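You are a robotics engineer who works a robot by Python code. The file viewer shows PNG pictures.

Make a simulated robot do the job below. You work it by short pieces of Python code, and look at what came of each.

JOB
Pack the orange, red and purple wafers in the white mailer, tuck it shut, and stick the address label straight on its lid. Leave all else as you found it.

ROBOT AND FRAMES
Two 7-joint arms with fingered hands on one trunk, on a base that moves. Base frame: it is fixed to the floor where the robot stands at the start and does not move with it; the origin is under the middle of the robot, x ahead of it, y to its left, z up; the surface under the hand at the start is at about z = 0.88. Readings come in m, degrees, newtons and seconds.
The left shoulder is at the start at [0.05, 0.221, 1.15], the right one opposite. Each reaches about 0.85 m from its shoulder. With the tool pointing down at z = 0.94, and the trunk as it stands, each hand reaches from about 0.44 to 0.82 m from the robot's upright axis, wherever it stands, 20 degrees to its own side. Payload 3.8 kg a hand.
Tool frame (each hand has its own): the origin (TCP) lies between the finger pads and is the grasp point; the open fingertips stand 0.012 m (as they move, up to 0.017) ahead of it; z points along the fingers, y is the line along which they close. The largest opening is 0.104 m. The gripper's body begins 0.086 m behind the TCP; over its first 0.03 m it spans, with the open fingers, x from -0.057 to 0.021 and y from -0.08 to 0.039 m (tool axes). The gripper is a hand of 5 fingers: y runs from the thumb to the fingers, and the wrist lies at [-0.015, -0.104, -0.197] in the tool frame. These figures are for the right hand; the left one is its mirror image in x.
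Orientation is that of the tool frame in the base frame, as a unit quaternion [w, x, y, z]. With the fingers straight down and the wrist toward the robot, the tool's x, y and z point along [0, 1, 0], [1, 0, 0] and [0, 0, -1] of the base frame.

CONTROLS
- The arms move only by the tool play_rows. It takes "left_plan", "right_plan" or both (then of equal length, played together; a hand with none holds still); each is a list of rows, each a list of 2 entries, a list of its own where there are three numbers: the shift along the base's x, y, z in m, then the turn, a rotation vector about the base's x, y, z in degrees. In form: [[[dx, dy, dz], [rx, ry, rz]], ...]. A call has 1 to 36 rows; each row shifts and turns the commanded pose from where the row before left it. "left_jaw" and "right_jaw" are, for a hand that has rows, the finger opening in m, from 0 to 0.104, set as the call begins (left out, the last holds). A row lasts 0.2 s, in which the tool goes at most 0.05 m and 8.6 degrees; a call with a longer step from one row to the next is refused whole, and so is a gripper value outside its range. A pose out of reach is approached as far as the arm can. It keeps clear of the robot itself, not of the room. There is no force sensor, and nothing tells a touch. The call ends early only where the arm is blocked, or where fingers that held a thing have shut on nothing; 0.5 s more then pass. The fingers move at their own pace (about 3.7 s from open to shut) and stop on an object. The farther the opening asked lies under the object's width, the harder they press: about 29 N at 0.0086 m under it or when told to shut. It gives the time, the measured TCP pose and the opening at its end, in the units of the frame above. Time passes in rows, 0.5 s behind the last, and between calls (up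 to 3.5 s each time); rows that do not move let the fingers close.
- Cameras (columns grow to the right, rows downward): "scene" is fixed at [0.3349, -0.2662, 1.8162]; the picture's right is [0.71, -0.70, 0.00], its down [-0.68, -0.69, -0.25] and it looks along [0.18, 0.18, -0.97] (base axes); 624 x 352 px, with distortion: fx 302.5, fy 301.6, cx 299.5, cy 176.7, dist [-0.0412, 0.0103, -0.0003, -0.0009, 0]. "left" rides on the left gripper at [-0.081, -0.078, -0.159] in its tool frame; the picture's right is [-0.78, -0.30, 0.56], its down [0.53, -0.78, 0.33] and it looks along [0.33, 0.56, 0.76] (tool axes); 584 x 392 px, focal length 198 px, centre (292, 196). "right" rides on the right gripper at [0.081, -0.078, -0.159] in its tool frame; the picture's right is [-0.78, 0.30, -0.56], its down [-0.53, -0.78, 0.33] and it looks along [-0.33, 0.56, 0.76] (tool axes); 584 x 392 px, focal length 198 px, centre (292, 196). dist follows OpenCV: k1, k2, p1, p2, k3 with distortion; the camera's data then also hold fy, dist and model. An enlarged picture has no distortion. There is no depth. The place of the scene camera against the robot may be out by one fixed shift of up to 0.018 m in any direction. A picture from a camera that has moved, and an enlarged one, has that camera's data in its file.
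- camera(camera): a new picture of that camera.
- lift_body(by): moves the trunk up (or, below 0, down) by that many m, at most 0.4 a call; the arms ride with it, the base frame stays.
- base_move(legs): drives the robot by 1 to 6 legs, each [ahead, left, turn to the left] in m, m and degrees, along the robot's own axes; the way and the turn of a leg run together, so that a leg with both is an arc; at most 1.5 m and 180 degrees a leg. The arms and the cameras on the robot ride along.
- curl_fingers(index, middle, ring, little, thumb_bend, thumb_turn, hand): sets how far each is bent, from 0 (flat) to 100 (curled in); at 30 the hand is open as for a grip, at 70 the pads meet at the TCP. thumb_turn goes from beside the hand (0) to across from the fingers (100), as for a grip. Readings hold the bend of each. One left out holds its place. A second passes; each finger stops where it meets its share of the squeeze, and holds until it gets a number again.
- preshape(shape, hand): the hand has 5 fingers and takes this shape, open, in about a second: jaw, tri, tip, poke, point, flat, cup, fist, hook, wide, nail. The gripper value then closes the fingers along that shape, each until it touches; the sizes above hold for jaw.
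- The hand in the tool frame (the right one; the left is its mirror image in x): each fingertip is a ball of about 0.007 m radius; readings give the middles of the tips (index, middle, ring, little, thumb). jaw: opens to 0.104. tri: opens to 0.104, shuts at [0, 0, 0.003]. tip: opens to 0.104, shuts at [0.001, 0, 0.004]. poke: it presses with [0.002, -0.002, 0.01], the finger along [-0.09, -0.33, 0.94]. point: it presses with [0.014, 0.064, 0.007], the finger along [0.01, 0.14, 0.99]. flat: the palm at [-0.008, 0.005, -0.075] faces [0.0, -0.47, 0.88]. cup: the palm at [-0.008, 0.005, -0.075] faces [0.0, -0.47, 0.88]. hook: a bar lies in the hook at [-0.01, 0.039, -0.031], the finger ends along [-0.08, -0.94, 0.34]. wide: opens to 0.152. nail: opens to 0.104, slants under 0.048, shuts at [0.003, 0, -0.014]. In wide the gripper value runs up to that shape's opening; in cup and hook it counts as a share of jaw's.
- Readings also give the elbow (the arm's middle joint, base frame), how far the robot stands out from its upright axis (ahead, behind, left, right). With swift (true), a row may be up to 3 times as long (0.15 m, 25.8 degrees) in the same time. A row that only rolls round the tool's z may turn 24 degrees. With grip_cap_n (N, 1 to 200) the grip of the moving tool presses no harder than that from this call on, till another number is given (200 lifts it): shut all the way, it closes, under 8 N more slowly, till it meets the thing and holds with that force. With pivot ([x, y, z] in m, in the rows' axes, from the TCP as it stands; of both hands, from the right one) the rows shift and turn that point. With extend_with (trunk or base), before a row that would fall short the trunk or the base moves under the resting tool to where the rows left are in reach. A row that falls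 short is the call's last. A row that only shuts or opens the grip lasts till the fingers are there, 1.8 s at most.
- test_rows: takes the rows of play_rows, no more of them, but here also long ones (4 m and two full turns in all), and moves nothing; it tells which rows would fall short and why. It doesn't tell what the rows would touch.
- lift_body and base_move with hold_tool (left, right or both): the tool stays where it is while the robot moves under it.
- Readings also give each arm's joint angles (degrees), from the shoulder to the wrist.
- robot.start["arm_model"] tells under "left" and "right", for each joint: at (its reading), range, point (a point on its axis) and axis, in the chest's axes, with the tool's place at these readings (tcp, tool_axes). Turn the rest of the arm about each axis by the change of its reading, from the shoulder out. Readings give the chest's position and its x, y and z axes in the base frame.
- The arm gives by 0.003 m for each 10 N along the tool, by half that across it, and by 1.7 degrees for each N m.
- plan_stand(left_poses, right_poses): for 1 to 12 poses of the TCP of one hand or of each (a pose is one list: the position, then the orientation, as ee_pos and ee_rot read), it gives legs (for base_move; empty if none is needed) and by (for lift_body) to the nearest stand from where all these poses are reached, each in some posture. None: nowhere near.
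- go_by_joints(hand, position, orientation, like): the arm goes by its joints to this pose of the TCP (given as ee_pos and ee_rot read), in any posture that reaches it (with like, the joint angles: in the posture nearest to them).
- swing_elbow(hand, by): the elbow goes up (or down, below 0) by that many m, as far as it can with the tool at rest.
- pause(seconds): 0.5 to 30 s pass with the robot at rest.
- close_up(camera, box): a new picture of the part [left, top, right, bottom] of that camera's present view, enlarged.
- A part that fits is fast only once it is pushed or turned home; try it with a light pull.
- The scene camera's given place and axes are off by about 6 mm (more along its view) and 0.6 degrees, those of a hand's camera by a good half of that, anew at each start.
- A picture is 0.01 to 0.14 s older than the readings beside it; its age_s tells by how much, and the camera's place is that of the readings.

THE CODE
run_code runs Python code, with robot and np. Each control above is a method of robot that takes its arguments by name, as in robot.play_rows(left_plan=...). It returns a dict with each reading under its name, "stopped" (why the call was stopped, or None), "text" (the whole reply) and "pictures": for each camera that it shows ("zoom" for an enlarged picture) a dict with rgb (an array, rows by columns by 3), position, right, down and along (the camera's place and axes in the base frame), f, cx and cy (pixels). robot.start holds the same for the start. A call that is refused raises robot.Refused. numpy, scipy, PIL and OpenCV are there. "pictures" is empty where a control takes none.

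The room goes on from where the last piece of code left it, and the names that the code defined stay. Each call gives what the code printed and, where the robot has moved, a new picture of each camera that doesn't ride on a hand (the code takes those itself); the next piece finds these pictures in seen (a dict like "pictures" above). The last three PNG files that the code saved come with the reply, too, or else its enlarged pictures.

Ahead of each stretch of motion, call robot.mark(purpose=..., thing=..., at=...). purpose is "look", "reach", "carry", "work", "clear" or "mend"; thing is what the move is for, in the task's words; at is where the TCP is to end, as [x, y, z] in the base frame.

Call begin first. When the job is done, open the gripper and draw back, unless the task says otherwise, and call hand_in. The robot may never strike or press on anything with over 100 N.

Request:
begin()

```text
The code runs in /workdir/runs/start0.
time: 0.0
left_ee_pos: [0.5209, 0.0716, 1.1576]
left_ee_rot: [0.0, 0.707, 0.707, -0.001]
left_width: 0.1037
left_shape: jaw
left_bend: [30.0, 30.0, 30.0, 30.0, 30.0, 97.0]
left_fingertips: [[-0.006, 0.0583, 0.0033], [0.0105, 0.0592, 0.0042], [0.0292, 0.0595, -0.0008], [0.0428, 0.0572, -0.0193], [-0.0008, -0.0593, 0.0017]]
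left_joint angles: [90.4, 22.8, -45.4, 101.0, 50.5, -115.2, 52.6]
left_elbow: [0.3282, 0.3146, 1.1336]
right_ee_pos: [0.4552, -0.3844, 1.0848]
right_ee_rot: [0.001, 0.707, 0.707, 0.0]
right_width: 0.1037
right_shape: jaw
right_bend: [30.0, 30.0, 30.0, 30.0, 30.0, 97.0]
right_fingertips: [[0.0052, 0.0576, 0.003], [-0.0101, 0.0591, 0.0033], [-0.0276, 0.0591, 0.0004], [-0.0432, 0.0576, -0.019], [-0.0005, -0.0591, 0.0019]]
right_joint angles: [41.0, 47.9, 13.9, 117.2, 53.5, -113.9, 12.4]
right_elbow: [0.1764, -0.4429, 1.0044]
trunk travel left (down, up): [-0.228, 0.229]
robot x, y, heading: [-0.0007, -0.0005, -0.2]
stands out: [0.597, 0.316, 0.389, 0.515]
chest position: [0.0091, -0.0007, 1.1545]
chest axes: [[0.9904, 0.0, -0.1381], [0.0, 1.0, 0.0001], [0.1381, -0.0001, 0.9904]]
at 0 s; pictures: scene
```

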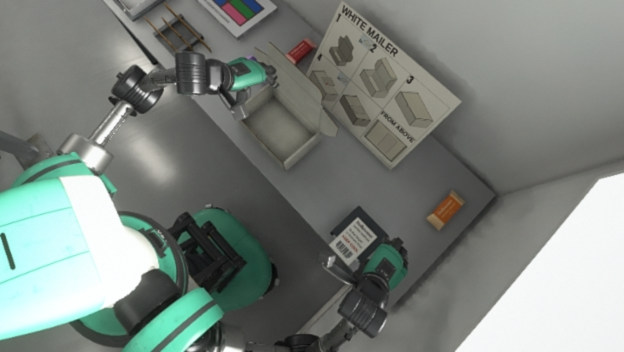

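```python
from PIL import Image
import cv2
def save(p,name,scale=1):
    im=Image.fromarray(p['rgb'])
    if scale!=1: im=im.resize((int(im.width*scale),int(im.height*scale)),Image.LANCZOS)
    im.save(name)
print(robot.start.keys())
print({k:v for k,v in robot.start['pictures']['scene'].items() if k!='rgb'})
Z={}
for n,b in dict(card=[295,0,475,175],box=[215,30,355,180],label=[310,190,410,290]).items():
    r=robot.close_up(camera='scene',box=b)
    Z[n]=r['pictures']['zoom']; save(Z[n],n+'.png'); print(Z[n]['rgb'].shape,{k:v for k,v in Z[n].items() if k!='rgb'})
```

```text
dict_keys(['stopped', 'text', 'time', 'left_ee_pos', 'left_ee_rot', 'left_width', 'left_shape', 'left_bend', 'left_fingertips', 'left_joint angles', 'left_elbow', 'right_ee_pos', 'right_ee_rot', 'right_width', 'right_shape', 'right_bend', 'right_fingertips', 'right_joint angles', 'right_elbow', 'trunk travel left (down, up)', 'robot x, y, heading', 'stands out', 'chest position', 'chest axes', 'pictures', 'arm_model'])
{'position': array([ 0.3349, -0.2662,  1.8162]), 'right': array([ 0.7147, -0.6995,  0.    ]), 'down': array([-0.6766, -0.6913, -0.2537]), 'along': array([ 0.1775,  0.1813, -0.9673]), 'f': 302.5, 'cx': 299.5, 'cy': 176.7, 'fy': 301.6, 'dist': array([-0.0412,  0.0103, -0.0003, -0.0009,  0.    ]), 'model': 'radial', 'age_s': 0.096}
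(350, 624, 3) {'position': array([ 0.3349, -0.2662,  1.8162]), 'right': array([ 0.7147, -0.6995,  0.    ]), 'down': array([-0.6766, -0.6913, -0.2537]), 'along': array([ 0.1775,  0.1813, -0.9673]), 'f': 588.5, 'cx': 141.0, 'cy': 353.3, 'age_s': 0.096}
(350, 624, 3) {'position': array([ 0.3349, -0.2662,  1.8162]), 'right': array([ 0.7147, -0.6995,  0.    ]), 'down': array([-0.6766, -0.6913, -0.2537]), 'along': array([ 0.1775,  0.1813, -0.9673]), 'f': 696.3, 'cx': 345.5, 'cy': 342.5, 'age_s': 0.096}
(350, 624, 3) {'position': array([ 0.3349, -0.2662,  1.8162]), 'right': array([ 0.7147, -0.6995,  0.    ]), 'down': array([-0.6766, -0.6913, -0.2537]), 'along': array([ 0.1775,  0.1813, -0.9673]), 'f': 1042.2, 'cx': 101.2, 'cy': -46.0, 'age_s': 0.096}
at 0 s; pictures: card.png, box.png, label.png
```

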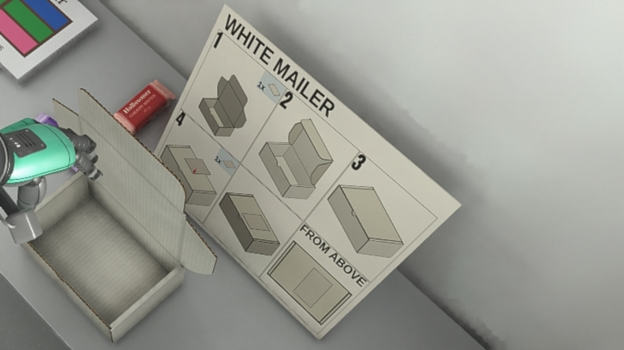

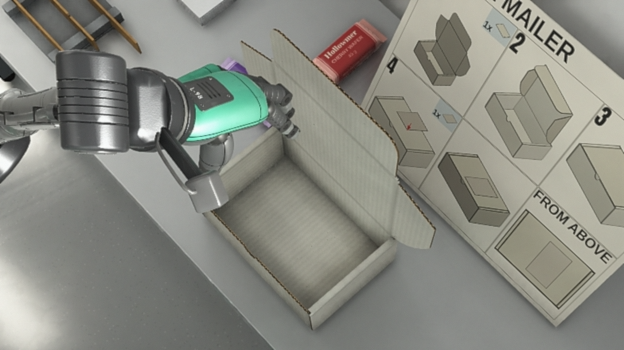

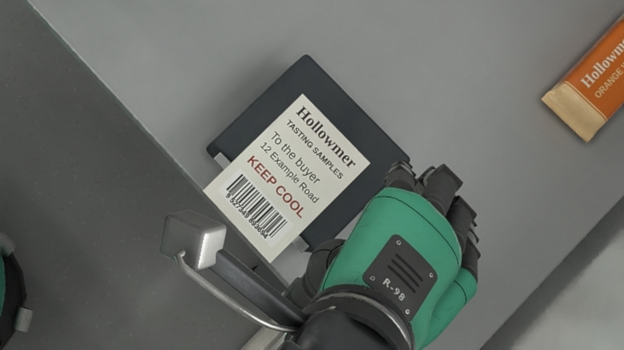

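```python
P0={}
for c in ['left','right']:
    r=robot.camera(camera=c); P0[c]=r['pictures'][c]; save(P0[c],c+'.png',2)
    print({k:v for k,v in P0[c].items() if k!='rgb'})
r=robot.close_up(camera='scene',box=[305,25,409,105]); save(r['pictures']['zoom'],'card1.png',2)
```

```text
{'position': array([ 0.4421, -0.009 ,  1.316 ]), 'right': array([-0.2969, -0.7752, -0.5576]), 'down': array([-0.7781,  0.5349, -0.3294]), 'along': array([ 0.5537,  0.336 , -0.7619]), 'f': 198.0, 'cx': 292.0, 'cy': 196.0, 'age_s': 0.101}
{'position': array([ 0.3772, -0.3028,  1.2442]), 'right': array([ 0.2979, -0.776 ,  0.5561]), 'down': array([-0.7765, -0.5358, -0.3318]), 'along': array([ 0.5554, -0.3329, -0.7621]), 'f': 198.0, 'cx': 292.0, 'cy': 196.0, 'age_s': 0.11}
at 0 s; pictures: left.png, right.png, card1.png
```

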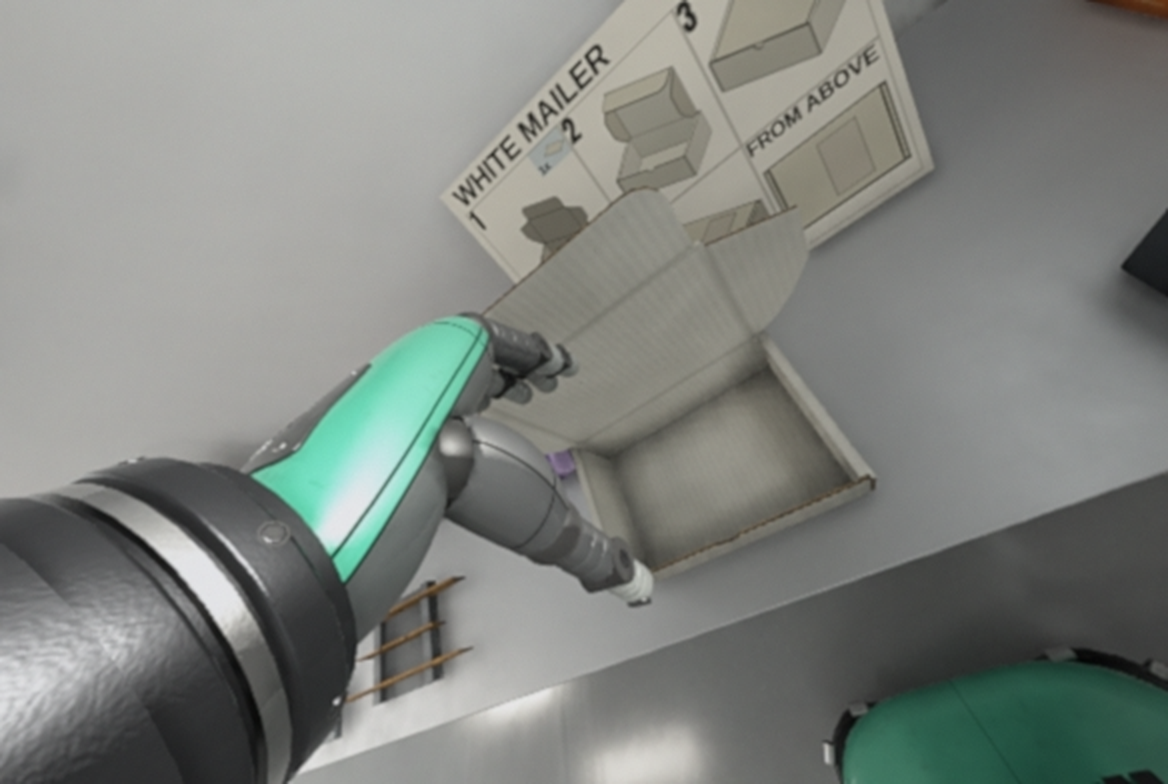

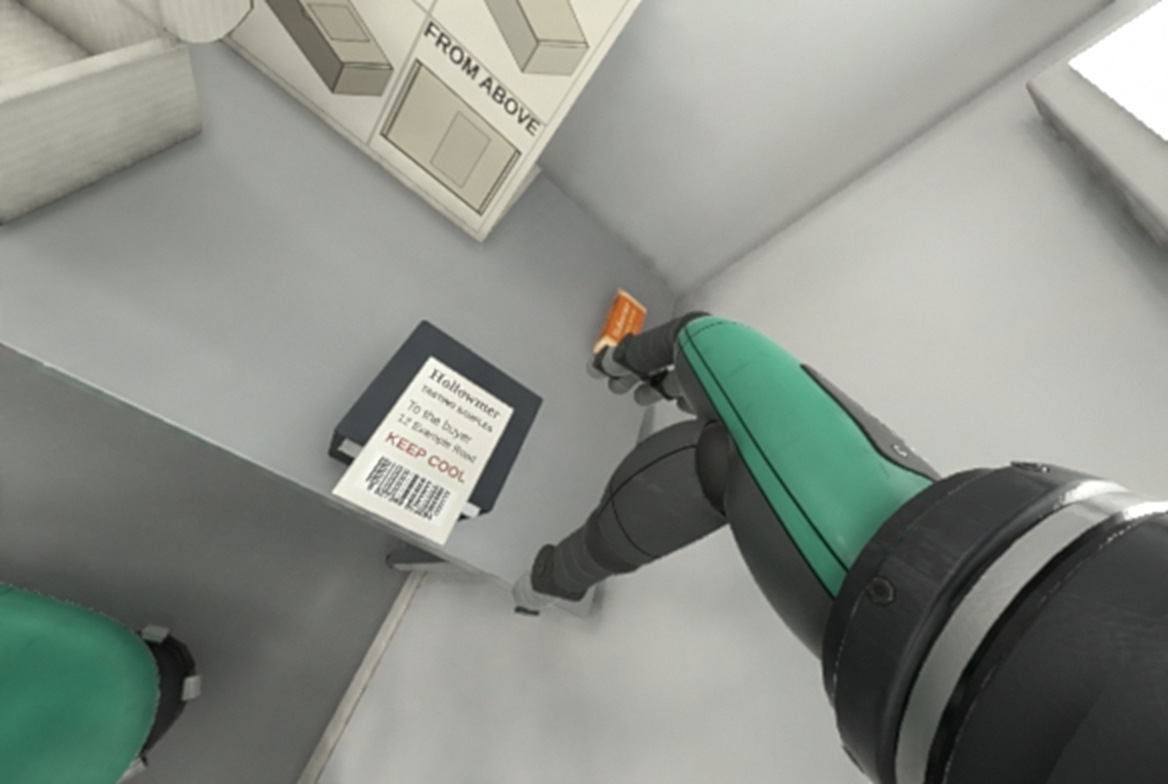

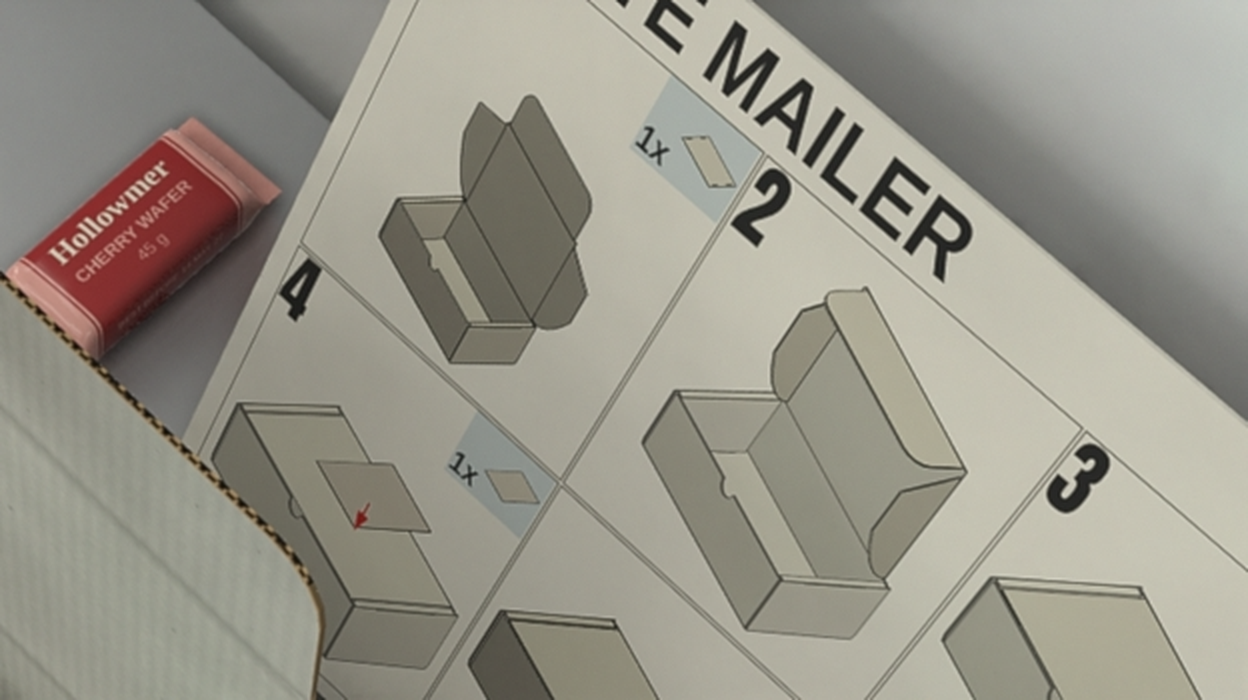

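```python
r=robot.close_up(camera='scene',box=[335,85,445,170]); save(r['pictures']['zoom'],'card2.png',2)
r=robot.close_up(camera='scene',box=[235,95,345,175]); Z['b1']=r['pictures']['zoom']; save(Z['b1'],'b1.png',2)
r=robot.close_up(camera='scene',box=[235,35,345,115]); Z['b2']=r['pictures']['zoom']; save(Z['b2'],'b2.png',2)
```

```text
at 0 s; pictures: card2.png, b1.png, b2.png
```

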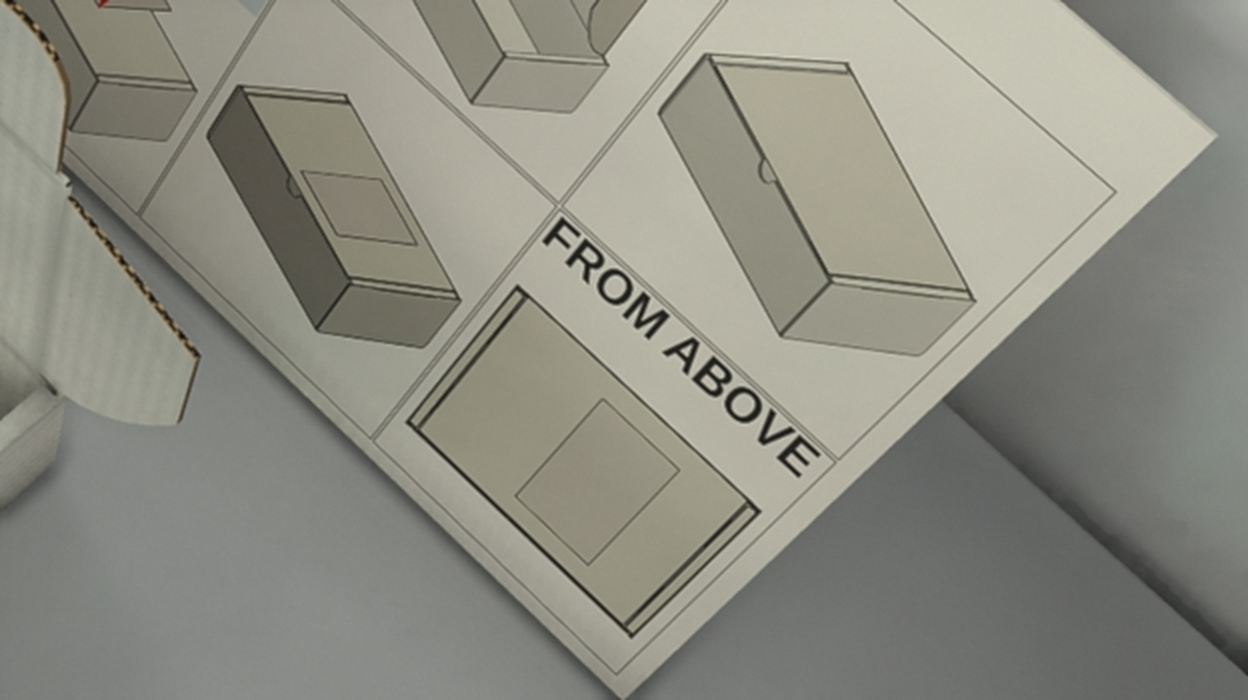

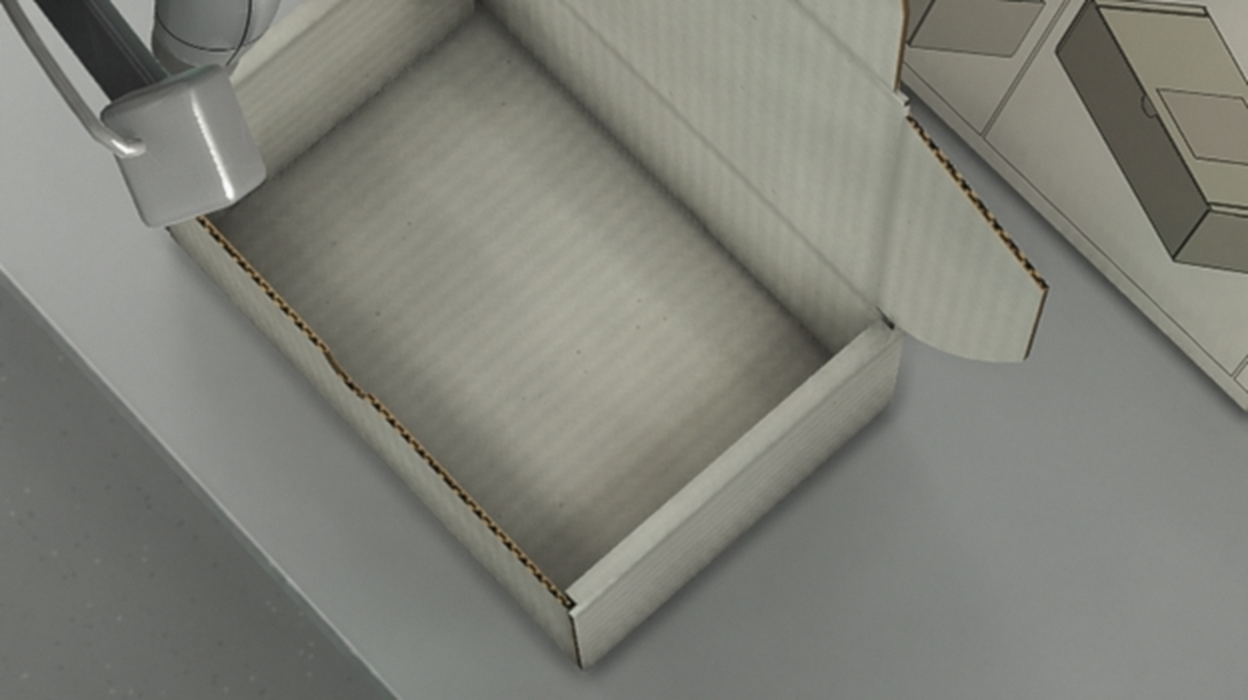

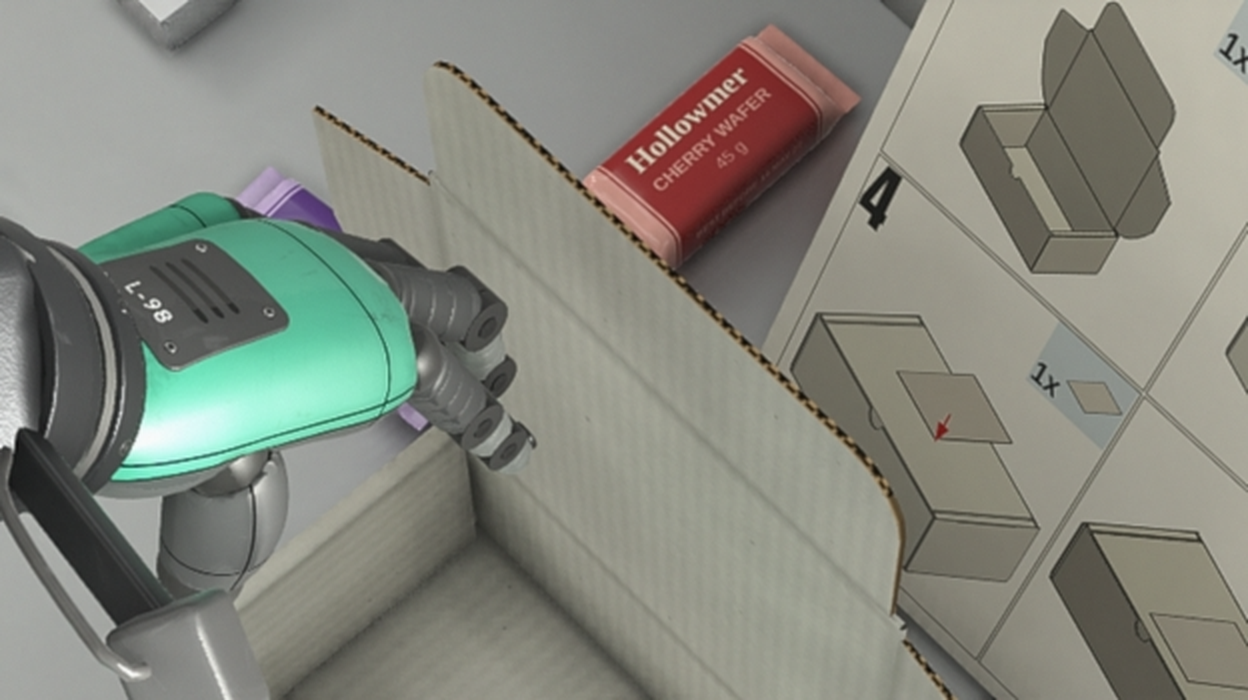

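```python
r=robot.close_up(camera='left',box=[230,80,450,300]); Z['l1']=r['pictures']['zoom']; save(Z['l1'],'l1.png',2)
r=robot.close_up(camera='right',box=[0,0,150,120]); Z['r1']=r['pictures']['zoom']; save(Z['r1'],'r1.png',2)
r=robot.close_up(camera='right',box=[150,150,290,290]); Z['r2']=r['pictures']['zoom']; save(Z['r2'],'r2.png',2)
```

```text
at 0 s; pictures: l1.png, r1.png, r2.png
```

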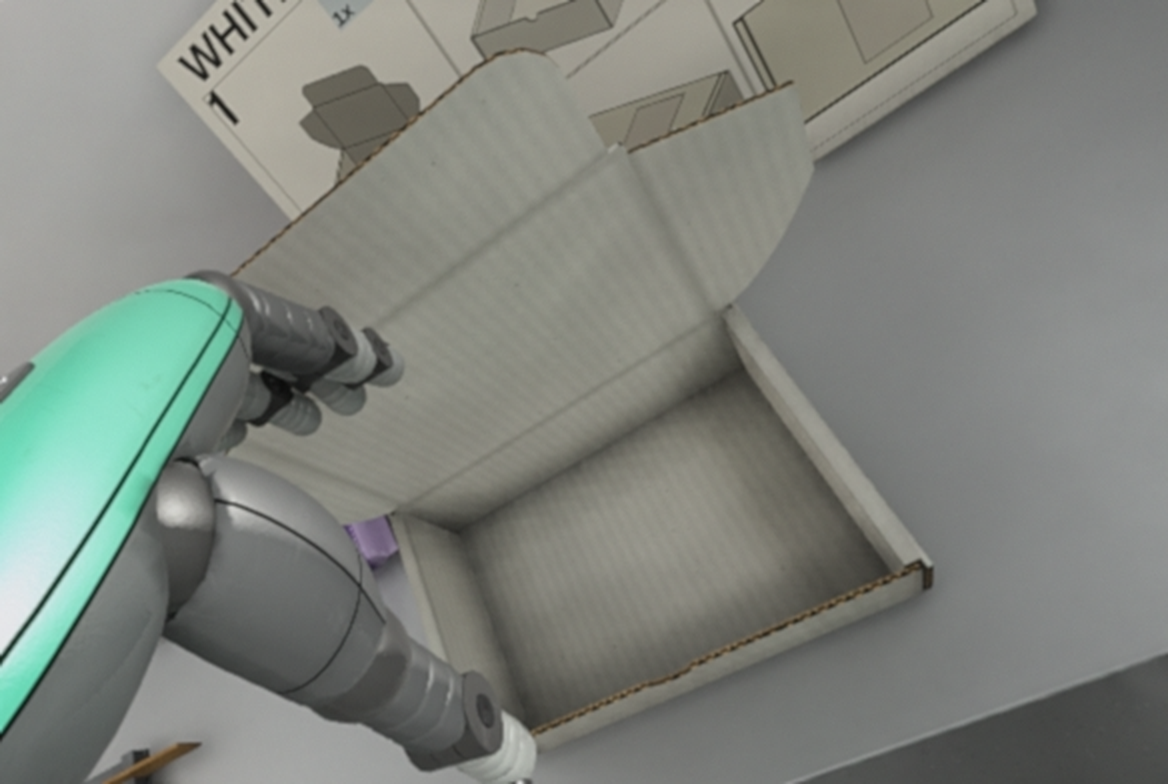

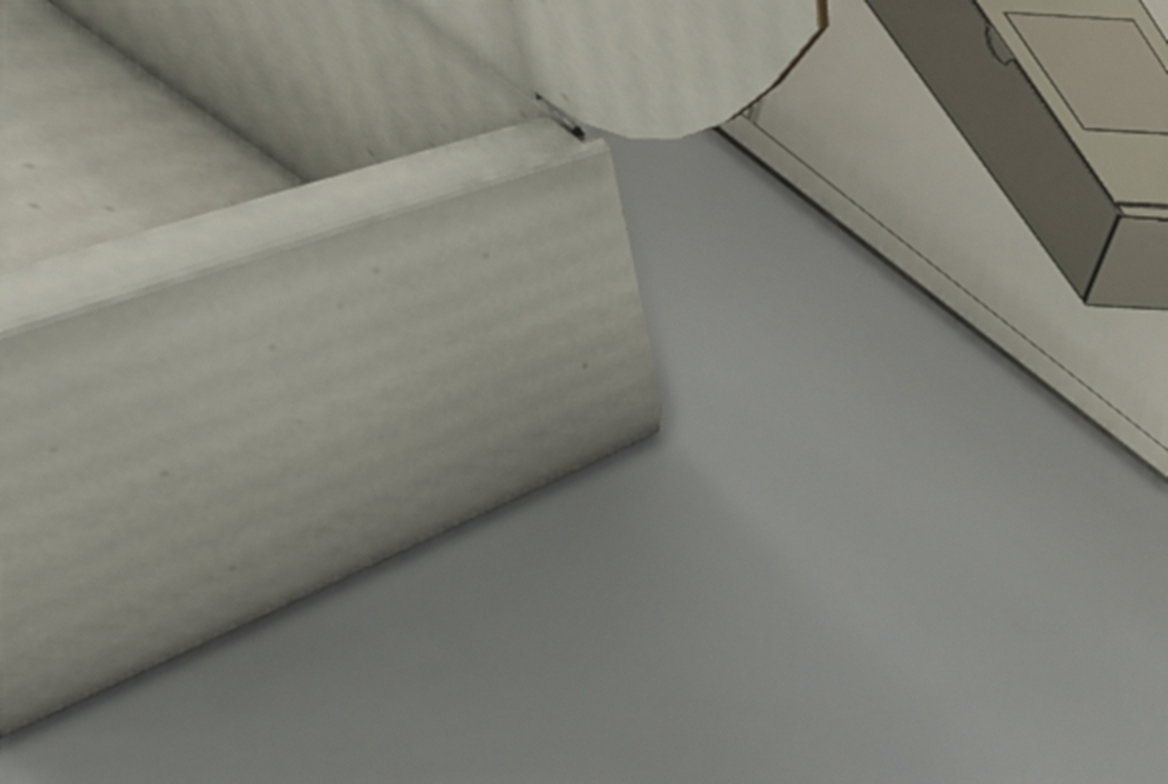

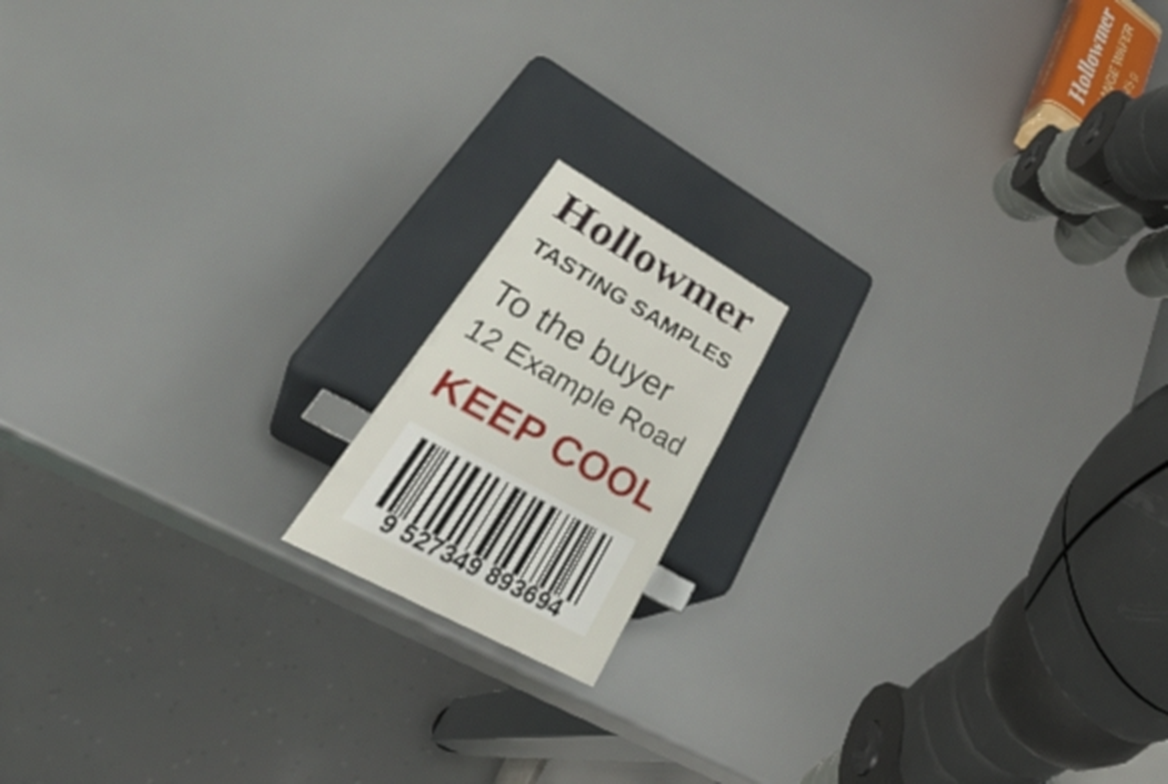

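```python
from scipy.spatial.transform import Rotation as Rot, Slerp
np.set_printoptions(precision=4,suppress=True,linewidth=150)
def ray(p,u,v,s=1):
    # u,v in picture scaled by s
    u=(u+0.5)/s-0.5; v=(v+0.5)/s-0.5
    if 'dist' in p and p['dist'] is not None:
        K=np.array([[p['f'],0,p['cx']],[0,p.get('fy',p['f']),p['cy']],[0,0,1]])
        x,y=cv2.undistortPoints(np.array([[[u,v]]],float),K,np.array(p['dist'],float))[0,0]
    else:
        x=(u-p['cx'])/p['f']; y=(v-p['cy'])/p.get('fy',p['f'])
    d=x*np.array(p['right'])+y*np.array(p['down'])+np.array(p['along'])
    return np.array(p['position']),d/np.linalg.norm(d)
def onz(p,u,v,z,s=1):
    o,d=ray(p,u,v,s); return o+d*(z-o[2])/d[2]
def tri(*obs):
    A=np.zeros((3,3));b=np.zeros(3);R=[ray(*o) for o in obs]
    for o,d in R:
        M=np.eye(3)-np.outer(d,d);A+=M;b+=M@o
    X=np.linalg.solve(A,b)
    return X,np.array([np.linalg.norm(np.cross(X-o,d)) for o,d in R])
def proj(p,X,s=1):
    X=np.atleast_2d(X)-np.array(p['position'])
    c=np.stack([X@np.array(p['right']),X@np.array(p['down']),X@np.array(p['along'])],1)
    if 'dist' in p and p['dist'] is not None:
        K=np.array([[p['f'],0,p['cx']],[0,p.get('fy',p['f']),p['cy']],[0,0,1]])
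        uv=cv2.projectPoints(c,np.zeros(3),np.zeros(3),K,np.array(p['dist'],float))[0][:,0]
    else:
        uv=np.stack([c[:,0]/c[:,2]*p['f']+p['cx'],c[:,1]/c[:,2]*p['f']+p['cy']],1)
    return (uv+0.5)*s-0.5
b1,b2,l1,r1,r2=[Z[k] for k in ['b1','b2','l1','r1','r2']]
print('front right top outer',tri((b1,574,614,2),(l1,931,567,2)))
print('front right bottom',tri((b1,582,668,2),(l1,927,590,2)),onz(b1,582,668,.88,2))
print('back right top outer',tri((b1,899,333,2),(l1,736,305,2),(r1,607,142,2)))
print('back right bottom',tri((b1,892,402,2),(r1,659,429,2)))
print('wing R tip top',tri((b1,1047,288,2),(l1,793,83,2)))
print('wing R tip low',tri((b1,1027,358,2),(l1,812,170,2),(r1,826,25,2)))
print('wing R root top',tri((b1,908,117,2),(l1,630,150,2)))
print('lid R top corner',tri((b1,903,95,2),(l1,617,145,2)))
print('floor back left',tri((b1,478,15,2),(l1,461,531,2)))
print('label TL',tri((Z['label'],302,94,1),(r2,558,159,2)))
print('label TR',tri((Z['label'],370,163,1),(r2,789,307,2)))
print('label BL',tri((Z['label'],203.5,190,1),(r2,282,540,2)))
print('label BR',tri((Z['label'],269,263,1),(r2,593,686,2)))
print('disp TL',tri((Z['label'],306,54,1),(r2,538,56,2)))
S0=robot.start['pictures']['scene']
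print('table edge',onz(b1,0,268,.88,2),onz(b1,400,698,.88,2),onz(l1,800,780,.88,2),onz(l1,1165,653,.88,2),onz(r2,0,425,.88,2),onz(r2,760,780,.88,2))
print('corner',onz(S0,497,194,.88),onz(S0,385,306,.88))
r=robot.close_up(camera='scene',box=[415,180,475,240]); Z['o']=r['pictures']['zoom']; save(Z['o'],'o.png',2)
save(S0,'s0.png',2.5)
```

```text
front right top outer (array([ 0.4902, -0.0438,  0.9413]), array([0.0023, 0.0023]))
front right bottom (array([ 0.491 , -0.0426,  0.8674]), array([0.0026, 0.0026])) [ 0.4864 -0.0452  0.88  ]
back right top outer (array([ 0.6392, -0.0488,  0.9577]), array([0.0043, 0.0033, 0.0018]))
back right bottom (array([ 0.6373, -0.0512,  0.888 ]), array([0.0038, 0.0038]))
wing R tip top (array([ 0.644 , -0.1002,  1.0702]), array([0.0034, 0.0034]))
wing R tip low (array([ 0.6401, -0.099 ,  1.0207]), array([0.0049, 0.0034, 0.0029]))
wing R root top (array([ 0.6423, -0.0383,  1.0977]), array([0.003, 0.003]))
lid R top corner (array([ 0.643 , -0.0348,  1.1041]), array([0.0023, 0.0023]))
floor back left (array([0.6332, 0.1656, 0.9104]), array([0.0022, 0.0022]))
label TL (array([ 0.5225, -0.3017,  0.9753]), array([0.0035, 0.0035]))
label TR (array([ 0.5261, -0.3772,  0.9625]), array([0.0047, 0.0047]))
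label BL (array([ 0.4056, -0.299 ,  1.0443]), array([0.0005, 0.0005]))
label BR (array([ 0.4167, -0.3804,  0.9302]), array([0.004, 0.004]))
disp TL (array([ 0.5505, -0.2822,  0.9671]), array([0.0034, 0.0034]))
table edge [0.4367 0.2273 0.88  ] [ 0.4305 -0.0066  0.88  ] [0.4376 0.0575 0.88  ] [ 0.4343 -0.1006  0.88  ] [ 0.4254 -0.2254  0.88  ] [ 0.4226 -0.453   0.88  ]
corner [ 0.9194 -0.5753  0.88  ] [ 0.4119 -0.543   0.88  ]
at 0 s; pictures: o.png, s0.png
```

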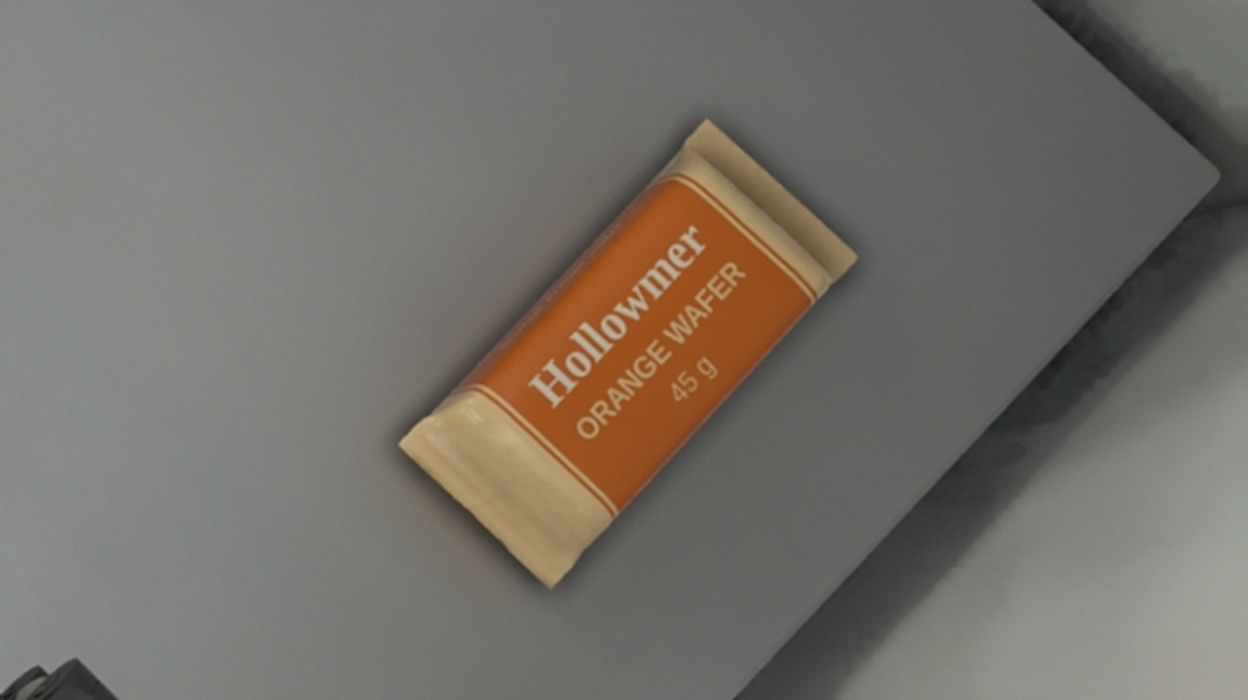

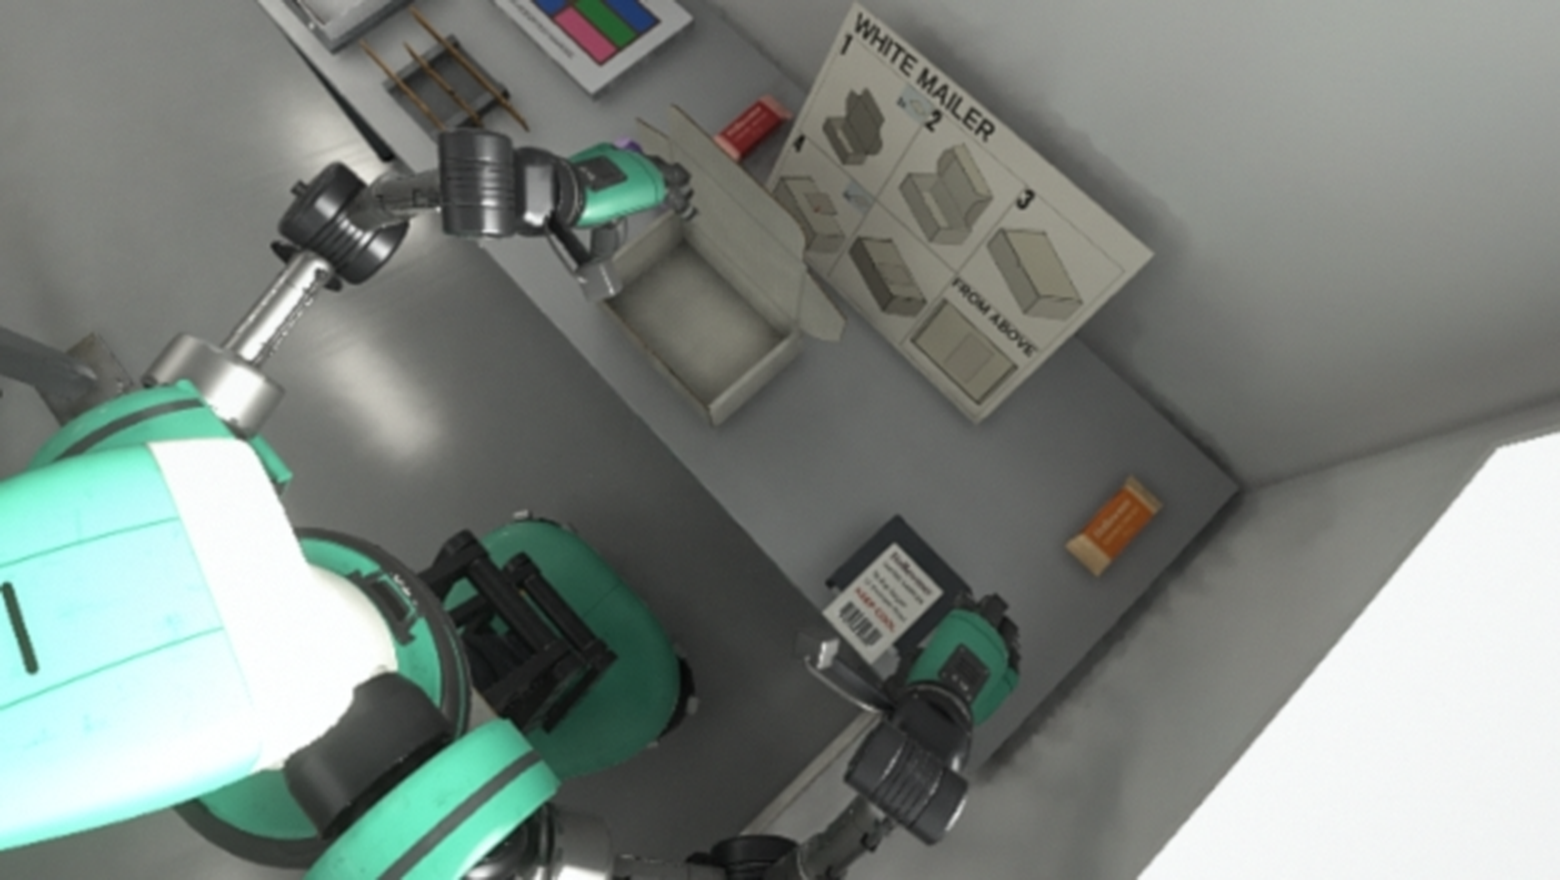

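```python
o=Z['o']
for z in [0.89]:
    c=[onz(o,*uv,z,2) for uv in [(399,443),(551,588),(858,258),(707,119)]]
    print('orange',np.array(c),np.mean(c,0),np.linalg.norm(c[0]-c[1]),np.linalg.norm(c[1]-c[2]),np.degrees(np.arctan2(*(c[2]+c[3]-c[0]-c[1])[1::-1])))
print('red far',onz(b2,772,25,.89,2),onz(b2,860,101,.89,2),'top lines',[onz(b2,*uv,.90,2) for uv in [(740,43),(822,120),(680,243),(597,172)]])
print('purple',onz(b2,270,167,.89,2),onz(b2,240,198,.89,2),onz(b2,416,431,.89,2))
print('card',[onz(S0,*uv,.88,2.5) for uv in [(978,422),(770,185)]])
print('card TR',tri((S0,1153,254,2.5),(P0['right'],640,0,2)))
print('card TL',tri((S0,855,4,2.5),(P0['left'],441,196,2)))
print('card BR',tri((S0,978,422,2.5),(P0['left'],933,168,2),(P0['right'],482,241,2)))
print('table far corner',tri((S0,1241,487,2.5),(P0['right'],677,297,2)))
print('rack',[onz(S0,*uv,.90,2.5) for uv in [(527,130),(452,35),(383,85),(440,140)]])
print('book',[onz(S0,*uv,.90,2.5) for uv in [(593,95),(692,18)]])
print('floor skirting',[onz(S0,*uv,.0,2.5) for uv in [(745,832),(865,715)]],[onz(P0['right'],*uv,.0,2) for uv in [(410,575),(300,780)]])
print('window corner',tri((S0,1497,447,2.5),(P0['right'],1068,64,2)))
import json
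print(robot.start['arm_model'])
```

```text
orange [[ 0.6909 -0.4602  0.89  ]
 [ 0.6899 -0.5127  0.89  ]
 [ 0.8184 -0.5151  0.89  ]
 [ 0.8196 -0.4625  0.89  ]] [ 0.7547 -0.4876  0.89  ] 0.052520103258062854 0.12846120136733552 -1.0646366440783743
red far [0.8912 0.2625 0.89  ] [0.8912 0.2105 0.89  ] top lines [array([0.8696, 0.2598, 0.9   ]), array([0.8676, 0.2098, 0.9   ]), array([0.7854, 0.2091, 0.9   ]), array([0.7845, 0.2566, 0.9   ])]
purple [0.6946 0.3584 0.89  ] [0.6758 0.3561 0.89  ] [0.6544 0.2263 0.89  ]
card [array([ 0.7374, -0.2781,  0.88  ]), array([0.7913, 0.1585, 0.88  ])]
card TR (array([ 0.9124, -0.2758,  1.106 ]), array([0.008, 0.008]))
card TL (array([0.892 , 0.1392, 1.1447]), array([0.0029, 0.0029]))
card BR (array([ 0.7374, -0.2731,  0.8833]), array([0.0051, 0.0023, 0.0041]))
table far corner (array([ 0.9245, -0.5704,  0.8706]), array([0.0074, 0.0074]))
rack [array([0.5992, 0.4552, 0.9   ]), array([0.6265, 0.6633, 0.9   ]), array([0.4994, 0.6646, 0.9   ]), array([0.5006, 0.5302, 0.9   ])]
book [array([0.705 , 0.4337, 0.9   ]), array([0.9008, 0.434 , 0.9   ])]
floor skirting [array([ 0.0376, -0.5564,  0.    ]), array([ 0.4057, -0.5711,  0.    ])] [array([ 0.4483, -0.5579,  0.    ]), array([ 0.0269, -0.5537,  0.    ])]
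window corner (array([ 0.8205, -0.5477,  1.2994]), array([0.0069, 0.0069]))
{'left': {'at': [90.44, 22.78, -45.44, 101.02, 50.53, -115.17, 52.58], 'range': [[-66.0, 170.0], [-23.0, 147.0], [-147.0, 147.0], [2.0, 144.0], [-164.0, 164.0], [-115.0, 115.0], [-172.0, 172.0]], 'point': [[0.0397, 0.1522, 0.0002], [0.0397, 0.2212, 0.0002], [0.1204, 0.2551, 0.0009], [0.3169, 0.3148, 0.0232], [0.3545, 0.2469, 0.0997], [0.3744, 0.0866, 0.2535], [0.4132, 0.0866, 0.2146]], 'axis': [[0.0, -1.0, 0.0001], [-0.008, 0.0001, 1.0], [-0.922, -0.3871, -0.0073], [0.2773, -0.647, -0.7103], [-0.089, 0.7188, -0.6895], [-0.5622, -0.6077, -0.5609], [-0.7063, 0.0, 0.7079]], 'slides': [False, False, False, False, False, False, False], 'tcp': [0.5051, 0.0716, 0.0726], 'tool_axes': [[-0.0001, 1.0, -0.0001], [0.9904, 0.0001, 0.1381], [0.1381, -0.0001, -0.9904]]}, 'right': {'at': [41.05, 47.9, 13.88, 117.21, 53.51, -113.93, 12.4], 'range': [[-66.0, 170.0], [-23.0, 147.0], [-147.0, 147.0], [2.0, 144.0], [-164.0, 164.0], [-115.0, 115.0], [-172.0, 172.0]], 'point': [[0.0397, -0.152, 0.0002], [0.0397, -0.221, 0.0002], [0.0782, -0.286, -0.044], [0.1865, -0.4425, -0.1245], [0.2426, -0.4436, -0.0311], [0.3197, -0.3998, 0.1736], [0.3585, -0.3998, 0.1347]], 'axis': [[0.0, -1.0, 0.0001], [-0.754, 0.0, -0.6569], [0.4404, -0.742, -0.5054], [-0.6541, -0.6508, 0.3855], [0.3455, 0.1963, 0.9176], [0.152, -0.9767, 0.1517], [0.7063, 0.0, -0.7079]], 'slides': [False, False, False, False, False, False, False], 'tcp': [0.4504, -0.3848, -0.0073], 'tool_axes': [[0.0001, 1.0, 0.0], [0.9904, -0.0001, 0.138], [0.138, 0.0, -0.9904]]}}
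at 0 s; pictures: none, as the robot has not moved
```

```python
def Rq(q): return Rot.from_quat([q[1],q[2],q[3],q[0]])
def qR(R):
    q=R.as_quat(); return [float(q[3]),float(q[0]),float(q[1]),float(q[2])]
def Ryz(y,z):
    z=np.array(z,float);z/=np.linalg.norm(z);y=np.array(y,float);y-=z*(y@z);y/=np.linalg.norm(y)
    return Rot.from_matrix(np.stack([np.cross(y,z),y,z],1))
def rx(a): return Rot.from_euler('x',a,degrees=True)
def ry(a): return Rot.from_euler('y',a,degrees=True)
def rz(a): return Rot.from_euler('z',a,degrees=True)
DOWN=Ryz([1,0,0],[0,0,-1])
def pose(p,R): return [float(v) for v in p]+qR(R)
print('base front',onz(S0,690,680,.15,2.5),onz(S0,620,570,.25,2.5),onz(S0,530,515,.15,2.5))
print('knee',[onz(S0,612,655,z,2.5) for z in (.3,.5,.7)],[onz(S0,465,533,z,2.5) for z in (.3,.5,.7)])
print('waist ring',[onz(S0,440,600,z,2.5) for z in (.6,.7,.8,.9)])
print('chest',[onz(S0,385,620,z,2.5) for z in (.8,.9,1.0)],[onz(S0,290,520,z,2.5) for z in (1.0,1.1)])
for t in [0,10,20]:
    r=robot.plan_stand(right_poses=[pose([.755,-.488,.892],ry(-t)*rz(-90)*DOWN),pose([.565,0.0,.895],ry(t)*rz(90)*DOWN)]); print(t,'R',r['text'])
    r=robot.plan_stand(left_poses=[pose([.82,.236,.892],ry(-t)*rz(-90)*DOWN),pose([.565,0.07,.895],ry(-t)*rz(-90)*DOWN),pose([.665,.29,.892],DOWN)]); print(t,'L',r['text'])
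r=robot.test_rows(right_plan=[[[0.2,-0.05,-0.1],[0,0,-90]]]); print(r)
```

```text
base front [ 0.187  -0.2379  0.15  ] [0.2422 0.0193 0.25  ] [0.1738 0.2684 0.15  ]
knee [array([ 0.1241, -0.1009,  0.3   ]), array([ 0.1519, -0.1227,  0.5   ]), array([ 0.1797, -0.1445,  0.7   ])] [array([0.0698, 0.2844, 0.3   ]), array([0.1048, 0.2117, 0.5   ]), array([0.1397, 0.1391, 0.7   ])]
waist ring [array([0.0256, 0.12  , 0.6   ]), array([0.051 , 0.0882, 0.7   ]), array([0.0764, 0.0565, 0.8   ]), array([0.1019, 0.0247, 0.9   ])]
chest [array([0.0071, 0.0871, 0.8   ]), array([0.0394, 0.0523, 0.9   ]), array([0.0717, 0.0176, 1.    ])] [array([0.0614, 0.1771, 1.    ]), array([0.0949, 0.1228, 1.1   ])]
0 R legs: [[0.225, 0.0, 0.0]]
by: 0.0
0 L legs: [[0.3, 0.225, 0.0]]
by: 0.0
10 R legs: [[0.15, 0.0, 0.0]]
by: -0.1
10 L legs: [[0.225, 0.075, 0.0]]
by: -0.1
20 R legs: [[0.15, -0.075, 0.0]]
by: 0.0
20 L legs: [[0.225, 0.075, 0.0]]
by: 0.0
{'stopped': None, 'text': 'every row is in reach\nright fingertips at the last pose, as now bent (base frame): [[0.661, -0.493, 0.982], [0.644, -0.494, 0.981], [0.627, -0.494, 0.985], [0.612, -0.492, 1.004], [0.655, -0.376, 0.983]]', 'every row is in reach': '', 'right fingertips at the last pose, as now bent (base frame)': [[0.661, -0.493, 0.982], [0.644, -0.494, 0.981], [0.627, -0.494, 0.985], [0.612, -0.492, 1.004], [0.655, -0.376, 0.983]], 'pictures': {}}
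at 0 s; pictures: scene
```

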